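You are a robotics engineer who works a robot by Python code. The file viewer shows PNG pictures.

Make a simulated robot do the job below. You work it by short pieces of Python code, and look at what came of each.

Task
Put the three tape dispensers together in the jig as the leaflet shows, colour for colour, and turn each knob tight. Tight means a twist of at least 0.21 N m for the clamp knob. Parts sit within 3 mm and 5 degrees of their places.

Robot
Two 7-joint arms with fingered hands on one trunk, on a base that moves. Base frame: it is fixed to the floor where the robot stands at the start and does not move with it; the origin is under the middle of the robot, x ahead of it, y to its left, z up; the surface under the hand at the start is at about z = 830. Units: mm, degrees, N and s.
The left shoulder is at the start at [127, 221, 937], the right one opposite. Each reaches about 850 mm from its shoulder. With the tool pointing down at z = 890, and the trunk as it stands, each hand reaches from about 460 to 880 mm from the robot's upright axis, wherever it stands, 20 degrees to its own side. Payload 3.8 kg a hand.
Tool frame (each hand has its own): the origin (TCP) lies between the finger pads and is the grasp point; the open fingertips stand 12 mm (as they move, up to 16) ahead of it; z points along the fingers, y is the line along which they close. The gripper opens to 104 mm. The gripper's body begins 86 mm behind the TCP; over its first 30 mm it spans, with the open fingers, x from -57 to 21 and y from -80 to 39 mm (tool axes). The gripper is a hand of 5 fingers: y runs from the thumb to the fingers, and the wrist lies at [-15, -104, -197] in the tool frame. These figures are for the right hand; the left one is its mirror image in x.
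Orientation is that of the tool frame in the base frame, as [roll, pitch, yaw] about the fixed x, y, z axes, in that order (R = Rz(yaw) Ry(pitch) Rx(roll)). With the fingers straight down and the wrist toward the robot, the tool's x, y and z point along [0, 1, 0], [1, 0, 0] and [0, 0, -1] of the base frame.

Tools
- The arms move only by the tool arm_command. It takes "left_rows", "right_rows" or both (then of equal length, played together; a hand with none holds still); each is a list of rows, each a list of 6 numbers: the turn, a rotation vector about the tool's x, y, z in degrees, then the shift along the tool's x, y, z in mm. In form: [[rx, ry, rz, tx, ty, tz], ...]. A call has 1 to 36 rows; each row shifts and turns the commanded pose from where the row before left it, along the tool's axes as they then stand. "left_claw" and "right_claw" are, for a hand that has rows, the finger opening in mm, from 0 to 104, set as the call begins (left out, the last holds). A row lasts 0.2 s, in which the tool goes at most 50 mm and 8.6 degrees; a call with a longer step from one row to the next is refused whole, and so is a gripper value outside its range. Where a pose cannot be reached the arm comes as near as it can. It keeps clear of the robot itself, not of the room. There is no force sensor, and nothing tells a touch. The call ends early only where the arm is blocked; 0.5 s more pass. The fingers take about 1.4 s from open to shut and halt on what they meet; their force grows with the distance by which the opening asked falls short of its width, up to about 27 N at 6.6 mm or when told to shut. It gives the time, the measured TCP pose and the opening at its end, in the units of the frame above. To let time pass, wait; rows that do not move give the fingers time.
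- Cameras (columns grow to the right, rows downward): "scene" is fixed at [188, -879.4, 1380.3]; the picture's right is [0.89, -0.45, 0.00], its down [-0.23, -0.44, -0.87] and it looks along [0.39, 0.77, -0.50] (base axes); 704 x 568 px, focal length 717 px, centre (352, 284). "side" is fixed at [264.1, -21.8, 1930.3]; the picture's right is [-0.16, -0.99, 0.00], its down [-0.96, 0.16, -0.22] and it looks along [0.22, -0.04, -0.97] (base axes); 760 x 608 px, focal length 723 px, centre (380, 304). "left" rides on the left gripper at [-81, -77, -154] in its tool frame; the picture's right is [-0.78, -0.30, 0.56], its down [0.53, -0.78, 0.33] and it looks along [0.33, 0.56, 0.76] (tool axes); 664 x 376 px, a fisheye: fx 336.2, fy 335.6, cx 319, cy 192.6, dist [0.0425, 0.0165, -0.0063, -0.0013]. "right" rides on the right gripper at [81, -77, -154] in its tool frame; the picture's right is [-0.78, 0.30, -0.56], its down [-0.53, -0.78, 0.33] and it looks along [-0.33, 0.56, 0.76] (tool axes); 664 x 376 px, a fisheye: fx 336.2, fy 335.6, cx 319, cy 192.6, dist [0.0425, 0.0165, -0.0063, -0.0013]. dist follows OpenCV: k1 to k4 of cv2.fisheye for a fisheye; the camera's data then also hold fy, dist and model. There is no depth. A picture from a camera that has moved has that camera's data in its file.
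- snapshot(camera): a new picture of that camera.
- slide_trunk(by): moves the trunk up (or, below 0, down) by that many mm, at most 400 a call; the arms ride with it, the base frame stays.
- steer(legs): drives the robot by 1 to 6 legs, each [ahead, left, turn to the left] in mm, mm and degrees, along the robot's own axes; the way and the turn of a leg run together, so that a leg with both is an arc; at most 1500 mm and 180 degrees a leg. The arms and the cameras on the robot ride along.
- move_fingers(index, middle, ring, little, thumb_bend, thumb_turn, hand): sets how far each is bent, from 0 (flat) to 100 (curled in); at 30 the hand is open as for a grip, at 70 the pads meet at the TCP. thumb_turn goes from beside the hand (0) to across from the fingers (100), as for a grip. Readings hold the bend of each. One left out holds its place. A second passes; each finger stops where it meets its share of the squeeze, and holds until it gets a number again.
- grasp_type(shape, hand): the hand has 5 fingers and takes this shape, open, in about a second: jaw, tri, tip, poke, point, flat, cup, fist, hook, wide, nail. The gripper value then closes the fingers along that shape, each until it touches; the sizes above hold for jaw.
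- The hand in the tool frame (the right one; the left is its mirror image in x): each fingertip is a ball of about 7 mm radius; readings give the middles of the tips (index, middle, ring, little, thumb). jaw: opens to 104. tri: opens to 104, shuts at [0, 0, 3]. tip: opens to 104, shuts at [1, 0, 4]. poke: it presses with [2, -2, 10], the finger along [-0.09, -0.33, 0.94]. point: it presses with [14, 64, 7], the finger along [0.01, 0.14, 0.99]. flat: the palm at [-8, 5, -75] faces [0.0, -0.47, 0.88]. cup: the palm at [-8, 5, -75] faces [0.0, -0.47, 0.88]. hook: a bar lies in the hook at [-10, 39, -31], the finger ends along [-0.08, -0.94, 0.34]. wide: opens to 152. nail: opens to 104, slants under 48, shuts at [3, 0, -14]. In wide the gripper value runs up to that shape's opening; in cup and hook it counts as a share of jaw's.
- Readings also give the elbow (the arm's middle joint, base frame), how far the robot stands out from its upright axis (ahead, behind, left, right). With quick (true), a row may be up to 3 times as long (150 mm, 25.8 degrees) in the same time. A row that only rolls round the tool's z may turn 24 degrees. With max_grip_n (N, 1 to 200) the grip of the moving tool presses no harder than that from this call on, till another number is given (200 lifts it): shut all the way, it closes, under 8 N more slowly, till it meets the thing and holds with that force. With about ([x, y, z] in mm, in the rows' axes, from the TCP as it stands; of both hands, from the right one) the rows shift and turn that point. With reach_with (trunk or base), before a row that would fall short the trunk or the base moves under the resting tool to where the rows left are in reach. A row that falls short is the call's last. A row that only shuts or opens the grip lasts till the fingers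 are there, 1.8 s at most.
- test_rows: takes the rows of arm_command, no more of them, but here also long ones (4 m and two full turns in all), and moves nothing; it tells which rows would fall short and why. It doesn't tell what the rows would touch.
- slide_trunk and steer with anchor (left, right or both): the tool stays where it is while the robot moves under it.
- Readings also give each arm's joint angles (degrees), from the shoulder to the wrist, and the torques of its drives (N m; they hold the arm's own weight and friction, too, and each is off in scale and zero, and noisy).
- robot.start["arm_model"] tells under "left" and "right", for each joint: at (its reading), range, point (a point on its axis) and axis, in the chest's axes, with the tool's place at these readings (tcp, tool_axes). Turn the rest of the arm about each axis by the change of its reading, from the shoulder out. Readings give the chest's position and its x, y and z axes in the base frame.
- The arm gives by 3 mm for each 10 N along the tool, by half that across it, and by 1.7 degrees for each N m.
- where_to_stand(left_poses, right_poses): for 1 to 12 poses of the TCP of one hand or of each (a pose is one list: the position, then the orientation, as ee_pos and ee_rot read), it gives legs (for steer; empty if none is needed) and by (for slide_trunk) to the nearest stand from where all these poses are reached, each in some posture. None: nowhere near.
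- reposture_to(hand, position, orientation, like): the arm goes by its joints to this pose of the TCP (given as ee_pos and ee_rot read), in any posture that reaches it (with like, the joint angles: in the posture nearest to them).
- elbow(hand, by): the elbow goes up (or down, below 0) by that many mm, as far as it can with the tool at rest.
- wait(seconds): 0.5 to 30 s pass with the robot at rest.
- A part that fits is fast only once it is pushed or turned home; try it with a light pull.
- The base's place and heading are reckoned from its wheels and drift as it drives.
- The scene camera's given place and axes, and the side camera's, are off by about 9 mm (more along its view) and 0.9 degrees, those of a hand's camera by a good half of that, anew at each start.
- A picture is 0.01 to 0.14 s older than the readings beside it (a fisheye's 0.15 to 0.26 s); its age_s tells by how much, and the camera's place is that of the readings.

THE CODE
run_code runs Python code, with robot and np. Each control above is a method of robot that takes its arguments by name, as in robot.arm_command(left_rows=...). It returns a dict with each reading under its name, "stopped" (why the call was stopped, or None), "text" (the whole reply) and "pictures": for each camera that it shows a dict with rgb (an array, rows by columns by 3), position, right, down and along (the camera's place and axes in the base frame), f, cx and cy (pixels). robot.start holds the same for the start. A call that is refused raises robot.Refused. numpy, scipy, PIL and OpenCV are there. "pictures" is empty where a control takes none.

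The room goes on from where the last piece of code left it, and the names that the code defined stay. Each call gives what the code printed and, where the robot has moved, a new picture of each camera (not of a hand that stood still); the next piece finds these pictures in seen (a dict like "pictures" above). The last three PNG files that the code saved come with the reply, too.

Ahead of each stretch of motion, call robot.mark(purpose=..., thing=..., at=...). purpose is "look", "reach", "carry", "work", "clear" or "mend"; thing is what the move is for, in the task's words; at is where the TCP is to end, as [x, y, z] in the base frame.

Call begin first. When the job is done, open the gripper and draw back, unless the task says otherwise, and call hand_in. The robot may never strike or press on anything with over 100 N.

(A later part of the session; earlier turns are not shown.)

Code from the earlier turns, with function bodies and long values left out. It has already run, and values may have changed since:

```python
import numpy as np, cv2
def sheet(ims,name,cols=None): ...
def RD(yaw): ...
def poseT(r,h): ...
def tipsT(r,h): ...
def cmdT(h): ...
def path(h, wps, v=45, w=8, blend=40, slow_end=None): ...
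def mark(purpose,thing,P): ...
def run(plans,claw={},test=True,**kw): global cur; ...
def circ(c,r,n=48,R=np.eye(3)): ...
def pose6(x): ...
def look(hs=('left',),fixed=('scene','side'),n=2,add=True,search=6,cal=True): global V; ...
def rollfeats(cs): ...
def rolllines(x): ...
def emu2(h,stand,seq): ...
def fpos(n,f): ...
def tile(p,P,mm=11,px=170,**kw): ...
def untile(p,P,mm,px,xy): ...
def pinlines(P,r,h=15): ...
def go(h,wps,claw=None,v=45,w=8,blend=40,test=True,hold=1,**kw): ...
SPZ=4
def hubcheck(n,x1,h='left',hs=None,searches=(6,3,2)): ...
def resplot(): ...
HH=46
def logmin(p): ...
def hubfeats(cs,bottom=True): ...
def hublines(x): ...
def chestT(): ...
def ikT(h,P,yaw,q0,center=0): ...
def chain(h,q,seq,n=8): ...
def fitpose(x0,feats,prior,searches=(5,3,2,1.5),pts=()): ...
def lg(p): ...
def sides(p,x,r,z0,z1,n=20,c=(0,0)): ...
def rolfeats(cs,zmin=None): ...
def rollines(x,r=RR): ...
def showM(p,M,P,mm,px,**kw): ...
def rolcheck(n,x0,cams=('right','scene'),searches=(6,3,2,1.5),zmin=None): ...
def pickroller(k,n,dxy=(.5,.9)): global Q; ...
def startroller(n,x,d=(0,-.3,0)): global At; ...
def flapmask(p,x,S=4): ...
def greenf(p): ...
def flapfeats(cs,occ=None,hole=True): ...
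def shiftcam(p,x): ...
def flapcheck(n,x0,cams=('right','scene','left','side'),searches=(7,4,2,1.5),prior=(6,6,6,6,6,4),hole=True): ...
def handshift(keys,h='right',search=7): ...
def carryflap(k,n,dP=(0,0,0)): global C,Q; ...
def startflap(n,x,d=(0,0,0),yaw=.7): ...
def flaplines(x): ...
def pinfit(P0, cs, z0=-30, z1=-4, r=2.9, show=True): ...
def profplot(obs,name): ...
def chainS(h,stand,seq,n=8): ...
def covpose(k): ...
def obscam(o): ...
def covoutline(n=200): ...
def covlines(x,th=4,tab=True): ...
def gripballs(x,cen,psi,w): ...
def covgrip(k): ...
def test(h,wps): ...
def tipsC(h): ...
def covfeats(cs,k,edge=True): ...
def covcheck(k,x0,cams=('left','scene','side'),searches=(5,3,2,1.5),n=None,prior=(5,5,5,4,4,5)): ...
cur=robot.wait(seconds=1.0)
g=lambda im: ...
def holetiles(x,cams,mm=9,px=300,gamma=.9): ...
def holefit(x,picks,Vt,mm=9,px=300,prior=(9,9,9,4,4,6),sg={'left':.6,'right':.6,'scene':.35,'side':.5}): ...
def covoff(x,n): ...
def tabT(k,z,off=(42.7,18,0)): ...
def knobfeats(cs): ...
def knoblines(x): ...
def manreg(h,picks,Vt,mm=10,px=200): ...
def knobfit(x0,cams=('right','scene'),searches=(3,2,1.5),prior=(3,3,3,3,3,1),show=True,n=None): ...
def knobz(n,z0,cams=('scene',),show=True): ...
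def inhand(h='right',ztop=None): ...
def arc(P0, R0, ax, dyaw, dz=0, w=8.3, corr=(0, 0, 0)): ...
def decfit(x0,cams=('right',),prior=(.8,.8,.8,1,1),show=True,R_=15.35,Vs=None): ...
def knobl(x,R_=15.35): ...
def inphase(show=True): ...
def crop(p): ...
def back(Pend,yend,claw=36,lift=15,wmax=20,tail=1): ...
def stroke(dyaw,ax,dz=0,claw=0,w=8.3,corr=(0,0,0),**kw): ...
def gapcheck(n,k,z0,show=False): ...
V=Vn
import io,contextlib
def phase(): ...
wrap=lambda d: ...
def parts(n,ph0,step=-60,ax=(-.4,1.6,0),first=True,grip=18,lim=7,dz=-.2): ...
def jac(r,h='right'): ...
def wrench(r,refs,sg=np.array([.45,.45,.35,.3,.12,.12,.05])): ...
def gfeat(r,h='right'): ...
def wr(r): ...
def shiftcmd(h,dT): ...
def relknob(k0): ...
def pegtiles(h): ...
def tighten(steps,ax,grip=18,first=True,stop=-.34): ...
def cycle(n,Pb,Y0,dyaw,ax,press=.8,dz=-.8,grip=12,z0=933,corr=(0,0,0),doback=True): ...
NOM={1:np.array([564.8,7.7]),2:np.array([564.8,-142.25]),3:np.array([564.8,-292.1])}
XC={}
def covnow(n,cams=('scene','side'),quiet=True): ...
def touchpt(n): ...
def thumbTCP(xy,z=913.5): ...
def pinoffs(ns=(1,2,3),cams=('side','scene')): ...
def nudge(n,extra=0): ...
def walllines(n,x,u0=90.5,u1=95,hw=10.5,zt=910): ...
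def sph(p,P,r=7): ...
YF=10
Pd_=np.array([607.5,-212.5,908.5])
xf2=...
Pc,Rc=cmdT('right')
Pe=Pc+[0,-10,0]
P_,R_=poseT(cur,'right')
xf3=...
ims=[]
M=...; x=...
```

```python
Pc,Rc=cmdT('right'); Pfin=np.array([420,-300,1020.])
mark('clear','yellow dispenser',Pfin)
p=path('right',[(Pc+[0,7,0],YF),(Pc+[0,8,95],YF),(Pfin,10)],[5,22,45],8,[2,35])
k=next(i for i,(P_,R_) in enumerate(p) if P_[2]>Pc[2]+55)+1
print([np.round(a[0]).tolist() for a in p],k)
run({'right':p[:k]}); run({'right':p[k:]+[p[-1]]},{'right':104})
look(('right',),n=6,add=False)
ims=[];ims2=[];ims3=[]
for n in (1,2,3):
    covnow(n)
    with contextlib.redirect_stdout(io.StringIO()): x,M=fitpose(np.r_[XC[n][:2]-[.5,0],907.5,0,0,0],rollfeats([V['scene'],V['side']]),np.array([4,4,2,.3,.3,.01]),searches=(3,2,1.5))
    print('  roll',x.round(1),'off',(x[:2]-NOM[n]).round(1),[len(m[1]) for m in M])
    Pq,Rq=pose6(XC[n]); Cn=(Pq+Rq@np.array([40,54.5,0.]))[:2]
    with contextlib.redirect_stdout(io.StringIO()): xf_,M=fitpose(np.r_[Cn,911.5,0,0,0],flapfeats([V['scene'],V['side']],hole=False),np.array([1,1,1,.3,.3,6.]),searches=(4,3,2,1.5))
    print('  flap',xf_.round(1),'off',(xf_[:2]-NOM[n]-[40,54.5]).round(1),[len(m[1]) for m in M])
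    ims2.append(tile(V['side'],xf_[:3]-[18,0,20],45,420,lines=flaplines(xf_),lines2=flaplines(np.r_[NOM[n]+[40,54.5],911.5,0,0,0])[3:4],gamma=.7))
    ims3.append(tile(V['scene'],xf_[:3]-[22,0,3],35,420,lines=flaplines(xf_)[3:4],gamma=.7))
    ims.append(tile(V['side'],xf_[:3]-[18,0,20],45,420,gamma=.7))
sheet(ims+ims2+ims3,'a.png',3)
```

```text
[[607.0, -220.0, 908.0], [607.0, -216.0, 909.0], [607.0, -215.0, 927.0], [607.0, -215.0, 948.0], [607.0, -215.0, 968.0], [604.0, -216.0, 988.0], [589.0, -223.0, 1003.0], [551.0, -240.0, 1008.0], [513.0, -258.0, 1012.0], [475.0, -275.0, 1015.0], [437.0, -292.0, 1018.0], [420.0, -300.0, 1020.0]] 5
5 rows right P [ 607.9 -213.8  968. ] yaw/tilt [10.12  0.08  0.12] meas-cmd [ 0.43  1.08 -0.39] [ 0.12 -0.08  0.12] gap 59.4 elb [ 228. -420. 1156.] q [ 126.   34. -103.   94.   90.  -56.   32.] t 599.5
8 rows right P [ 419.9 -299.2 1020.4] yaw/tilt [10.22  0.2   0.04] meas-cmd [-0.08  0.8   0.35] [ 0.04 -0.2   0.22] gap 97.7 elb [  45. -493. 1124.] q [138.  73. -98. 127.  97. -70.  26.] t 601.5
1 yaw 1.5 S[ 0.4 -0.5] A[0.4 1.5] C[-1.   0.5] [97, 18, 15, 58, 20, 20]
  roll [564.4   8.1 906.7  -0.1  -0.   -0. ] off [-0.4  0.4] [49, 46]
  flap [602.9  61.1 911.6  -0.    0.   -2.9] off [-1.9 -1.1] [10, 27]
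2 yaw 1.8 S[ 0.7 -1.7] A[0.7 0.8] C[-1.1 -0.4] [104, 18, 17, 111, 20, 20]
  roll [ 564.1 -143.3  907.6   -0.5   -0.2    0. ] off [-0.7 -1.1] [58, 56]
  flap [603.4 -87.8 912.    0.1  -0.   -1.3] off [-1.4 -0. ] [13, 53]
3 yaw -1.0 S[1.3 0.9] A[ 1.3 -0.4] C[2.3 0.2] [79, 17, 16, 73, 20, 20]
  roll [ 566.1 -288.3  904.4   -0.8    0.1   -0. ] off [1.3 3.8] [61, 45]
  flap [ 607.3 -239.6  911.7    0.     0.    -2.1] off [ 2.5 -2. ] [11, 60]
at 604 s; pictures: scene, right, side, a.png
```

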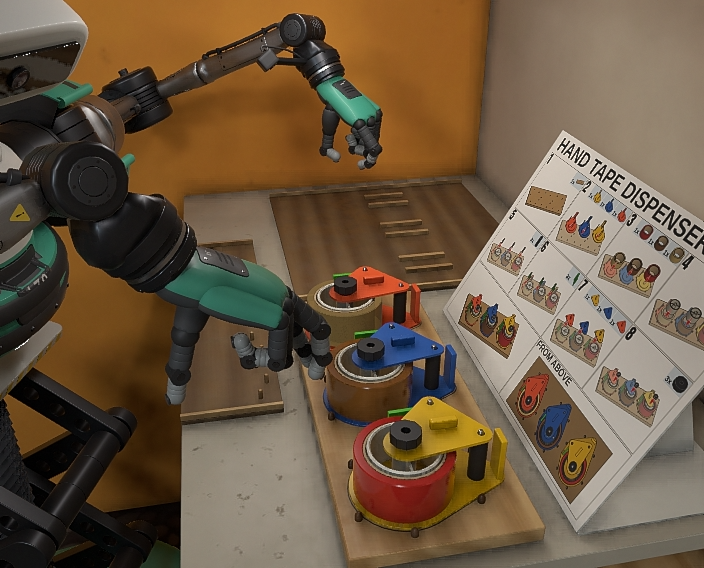

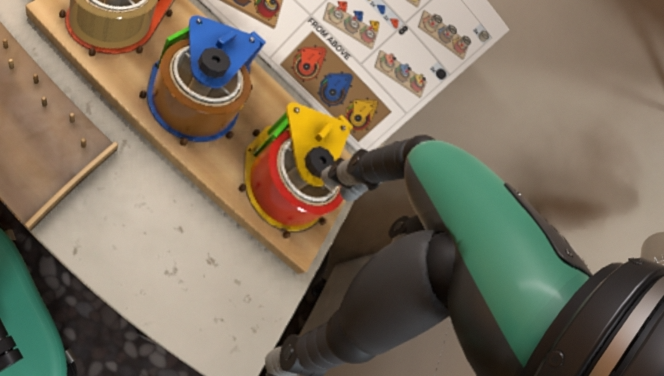

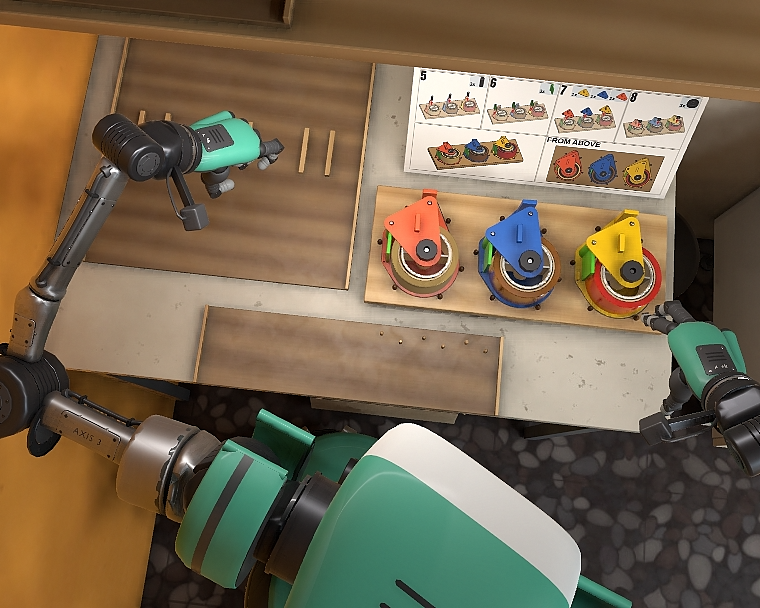

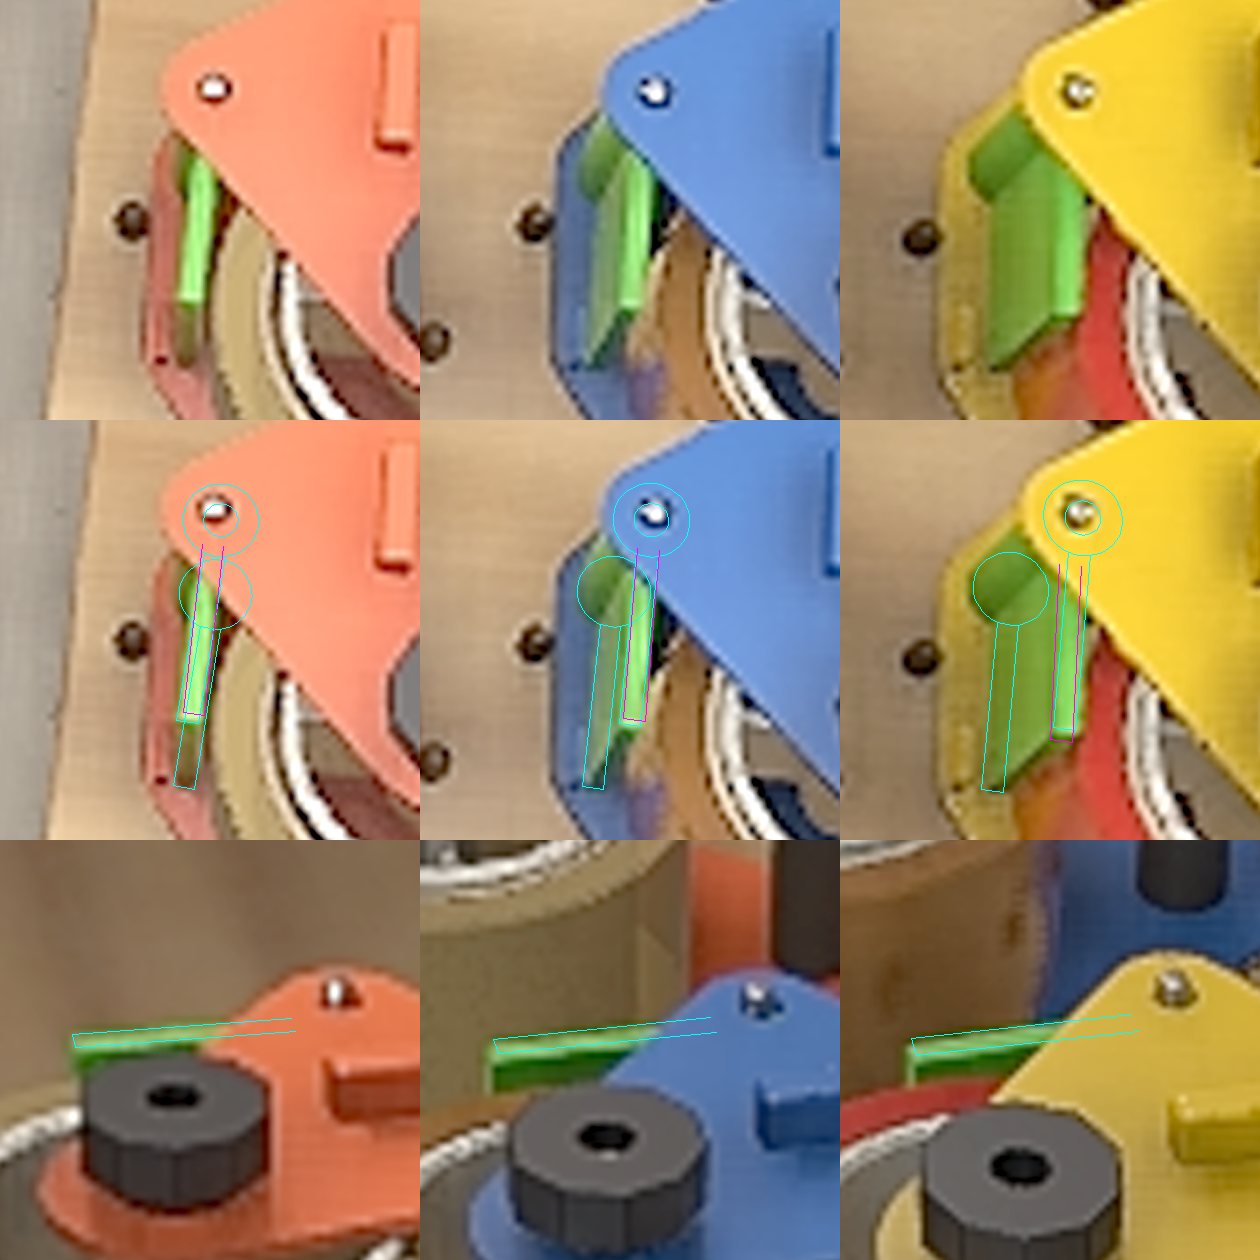

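```python
ims=[]
print(HH,SPZ)
for n in (1,2,3):
    with contextlib.redirect_stdout(io.StringIO()): x,M=fitpose(np.r_[NOM[n]+[0,0],907.4,0,0,0],rollfeats([V['scene'],V['side']]),np.array([4,4,.05,.05,.05,.01]),searches=(2,1.5,1))
    print(n,'roll',x.round(1),'off',(x[:2]-NOM[n]).round(1),[len(m[1]) for m in M])
    try:
        with contextlib.redirect_stdout(io.StringIO()): xh_,M=fitpose(np.r_[XC[n][:2]-[.5,0],859.3+HH,0,0,0],hubfeats([V['scene'],V['side']]),np.array([2,2,2,.2,.2,5]),searches=(2,1.5,1))
        print('   hub',xh_.round(1),'off',(xh_[:2]-NOM[n]).round(1),[len(m[1]) for m in M])
    except Exception as e: print('hub',e)
for c in ('side','scene'):
    ims.append(tile(V[c],np.r_[NOM[3],890],72,690,lines=rolllines(np.r_[NOM[3],907.4,0,0,0]),gamma=.8))
for c in ('side','scene'):
    ims.append(tile(V[c],np.r_[NOM[2],890],72,690,lines=rolllines(np.r_[NOM[2],907.4,0,0,0]),gamma=.8))
sheet(ims,'a.png',2)
```

```text
46 4
1 roll [564.1   7.9 907.4   0.   -0.    0. ] off [-0.7  0.2] [34, 42]
   hub [564.9   7.1 910.   -0.   -0.2   1. ] off [ 0.1 -0.6] [57, 8, 2, 62, 10, 7]
2 roll [ 564.  -143.2  907.8   -0.    -0.    -0. ] off [-0.8 -1. ] [55, 56]
   hub [ 566.4 -143.7  904.8   -0.    -0.1   -0. ] off [ 1.6 -1.4] [30, 3, 61, 5, 9]
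3 roll [ 565.2 -291.7  907.9   -0.8    0.    -0. ] off [0.4 0.4] [56, 63]
   hub [ 567.2 -292.4  905.2    1.3    0.    -1.2] off [ 2.4 -0.3] [34, 7, 58, 8, 7, 2]
at 604 s; pictures: a.png
```

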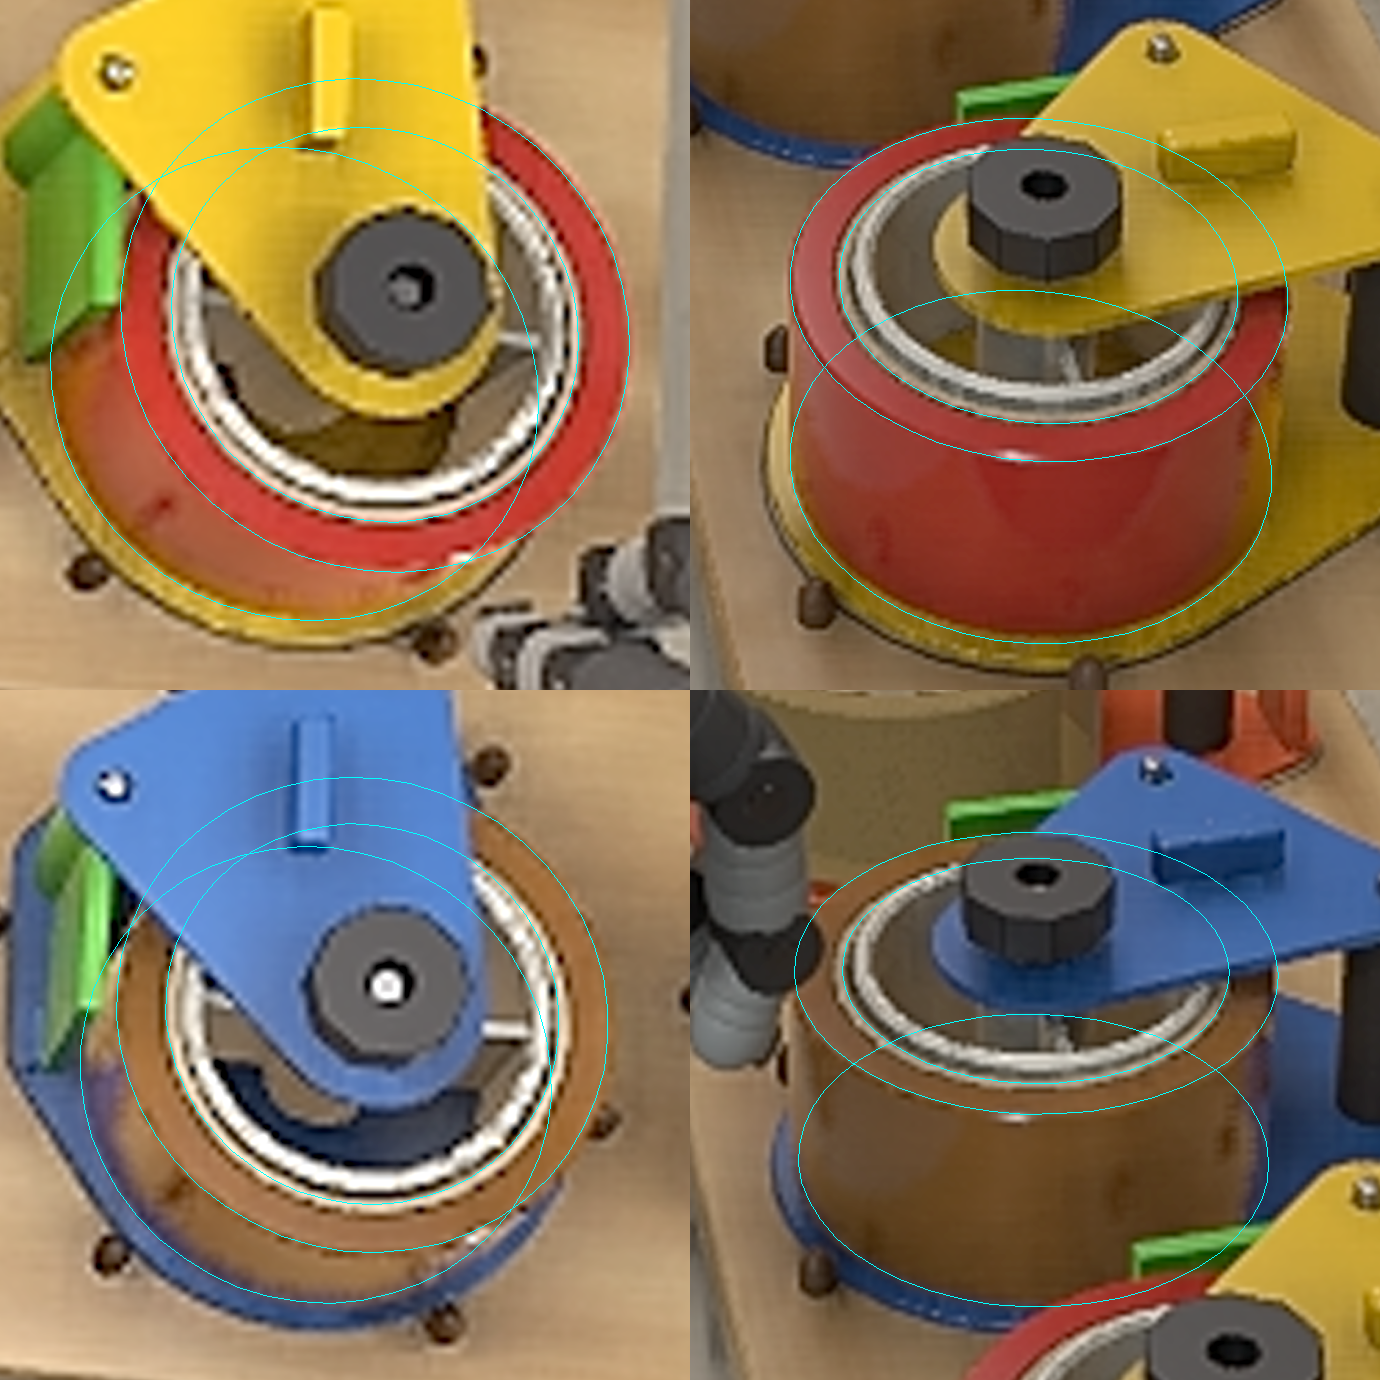

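```python
ims=[]
for n in (1,2,3):
    with contextlib.redirect_stdout(io.StringIO()): xh_,M=fitpose(np.r_[XC[n][:2]-[.5,0],910,0,0,0],hubfeats([V['scene'],V['side']]),np.array([2,2,2,.2,.2,5]),searches=(2,1.5,1))
    print(n,'hub',xh_.round(1),'off',(xh_[:2]-NOM[n]).round(1),[len(m[1]) for m in M])
    S_=np.r_[XC[n][:2]-[.4,0],930.8]
    ims.append(tile(V['scene'],np.r_[NOM[n]+[25,0],905],80,460,lines=[hublines(xh_)[0],circ(S_,15.5)],gamma=.75))
for n in (1,2,3): ims.append(tile(V['scene'],np.r_[NOM[n]+[0,0],922],26,460,gamma=.65))
sheet(ims,'a.png',3)
print(poseT(cur,'right')[0].round(),poseT(cur,'left')[0].round(),{k:v for k,v in cur.items() if 'open' in k or 'grip' in k})
```

```text
1 hub [564.8   7.1 910.1   0.   -0.5   0.8] off [ 0.  -0.6] [59, 7, 3, 62, 9, 7]
2 hub [ 564.8 -142.6  910.2    0.4   -0.4    0.5] off [-0.  -0.4] [60, 8, 61, 6, 9]
3 hub [ 565.6 -290.7  910.1    0.6   -0.    -0.7] off [0.8 1.4] [62, 5, 9, 61, 9, 8, 2]
[ 420. -299. 1020.] [622. 268. 987.] {}
at 604 s; pictures: a.png
```

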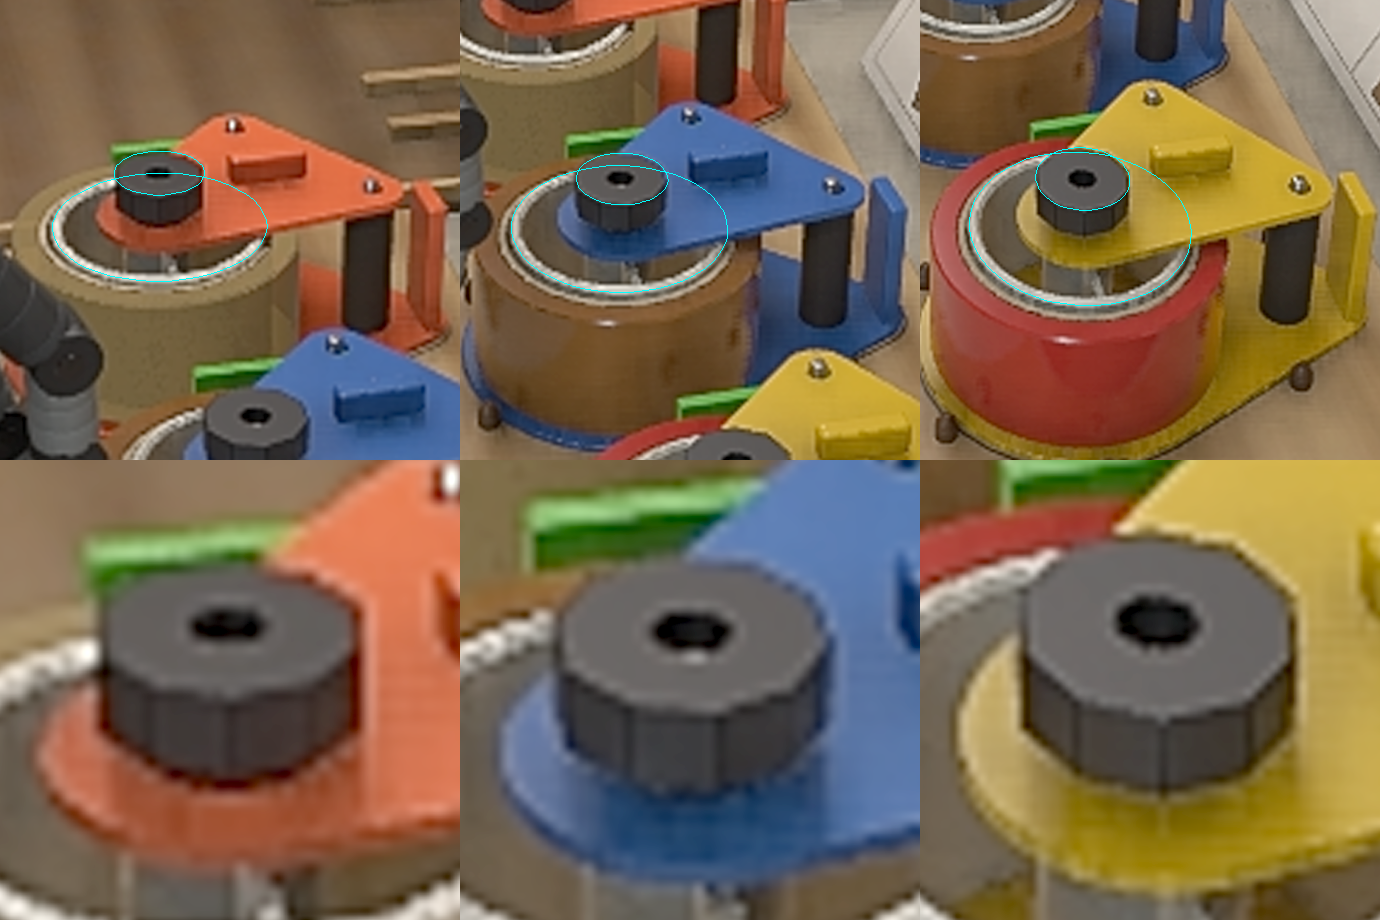

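Request:
hand_in()

```text
Handed in.
```

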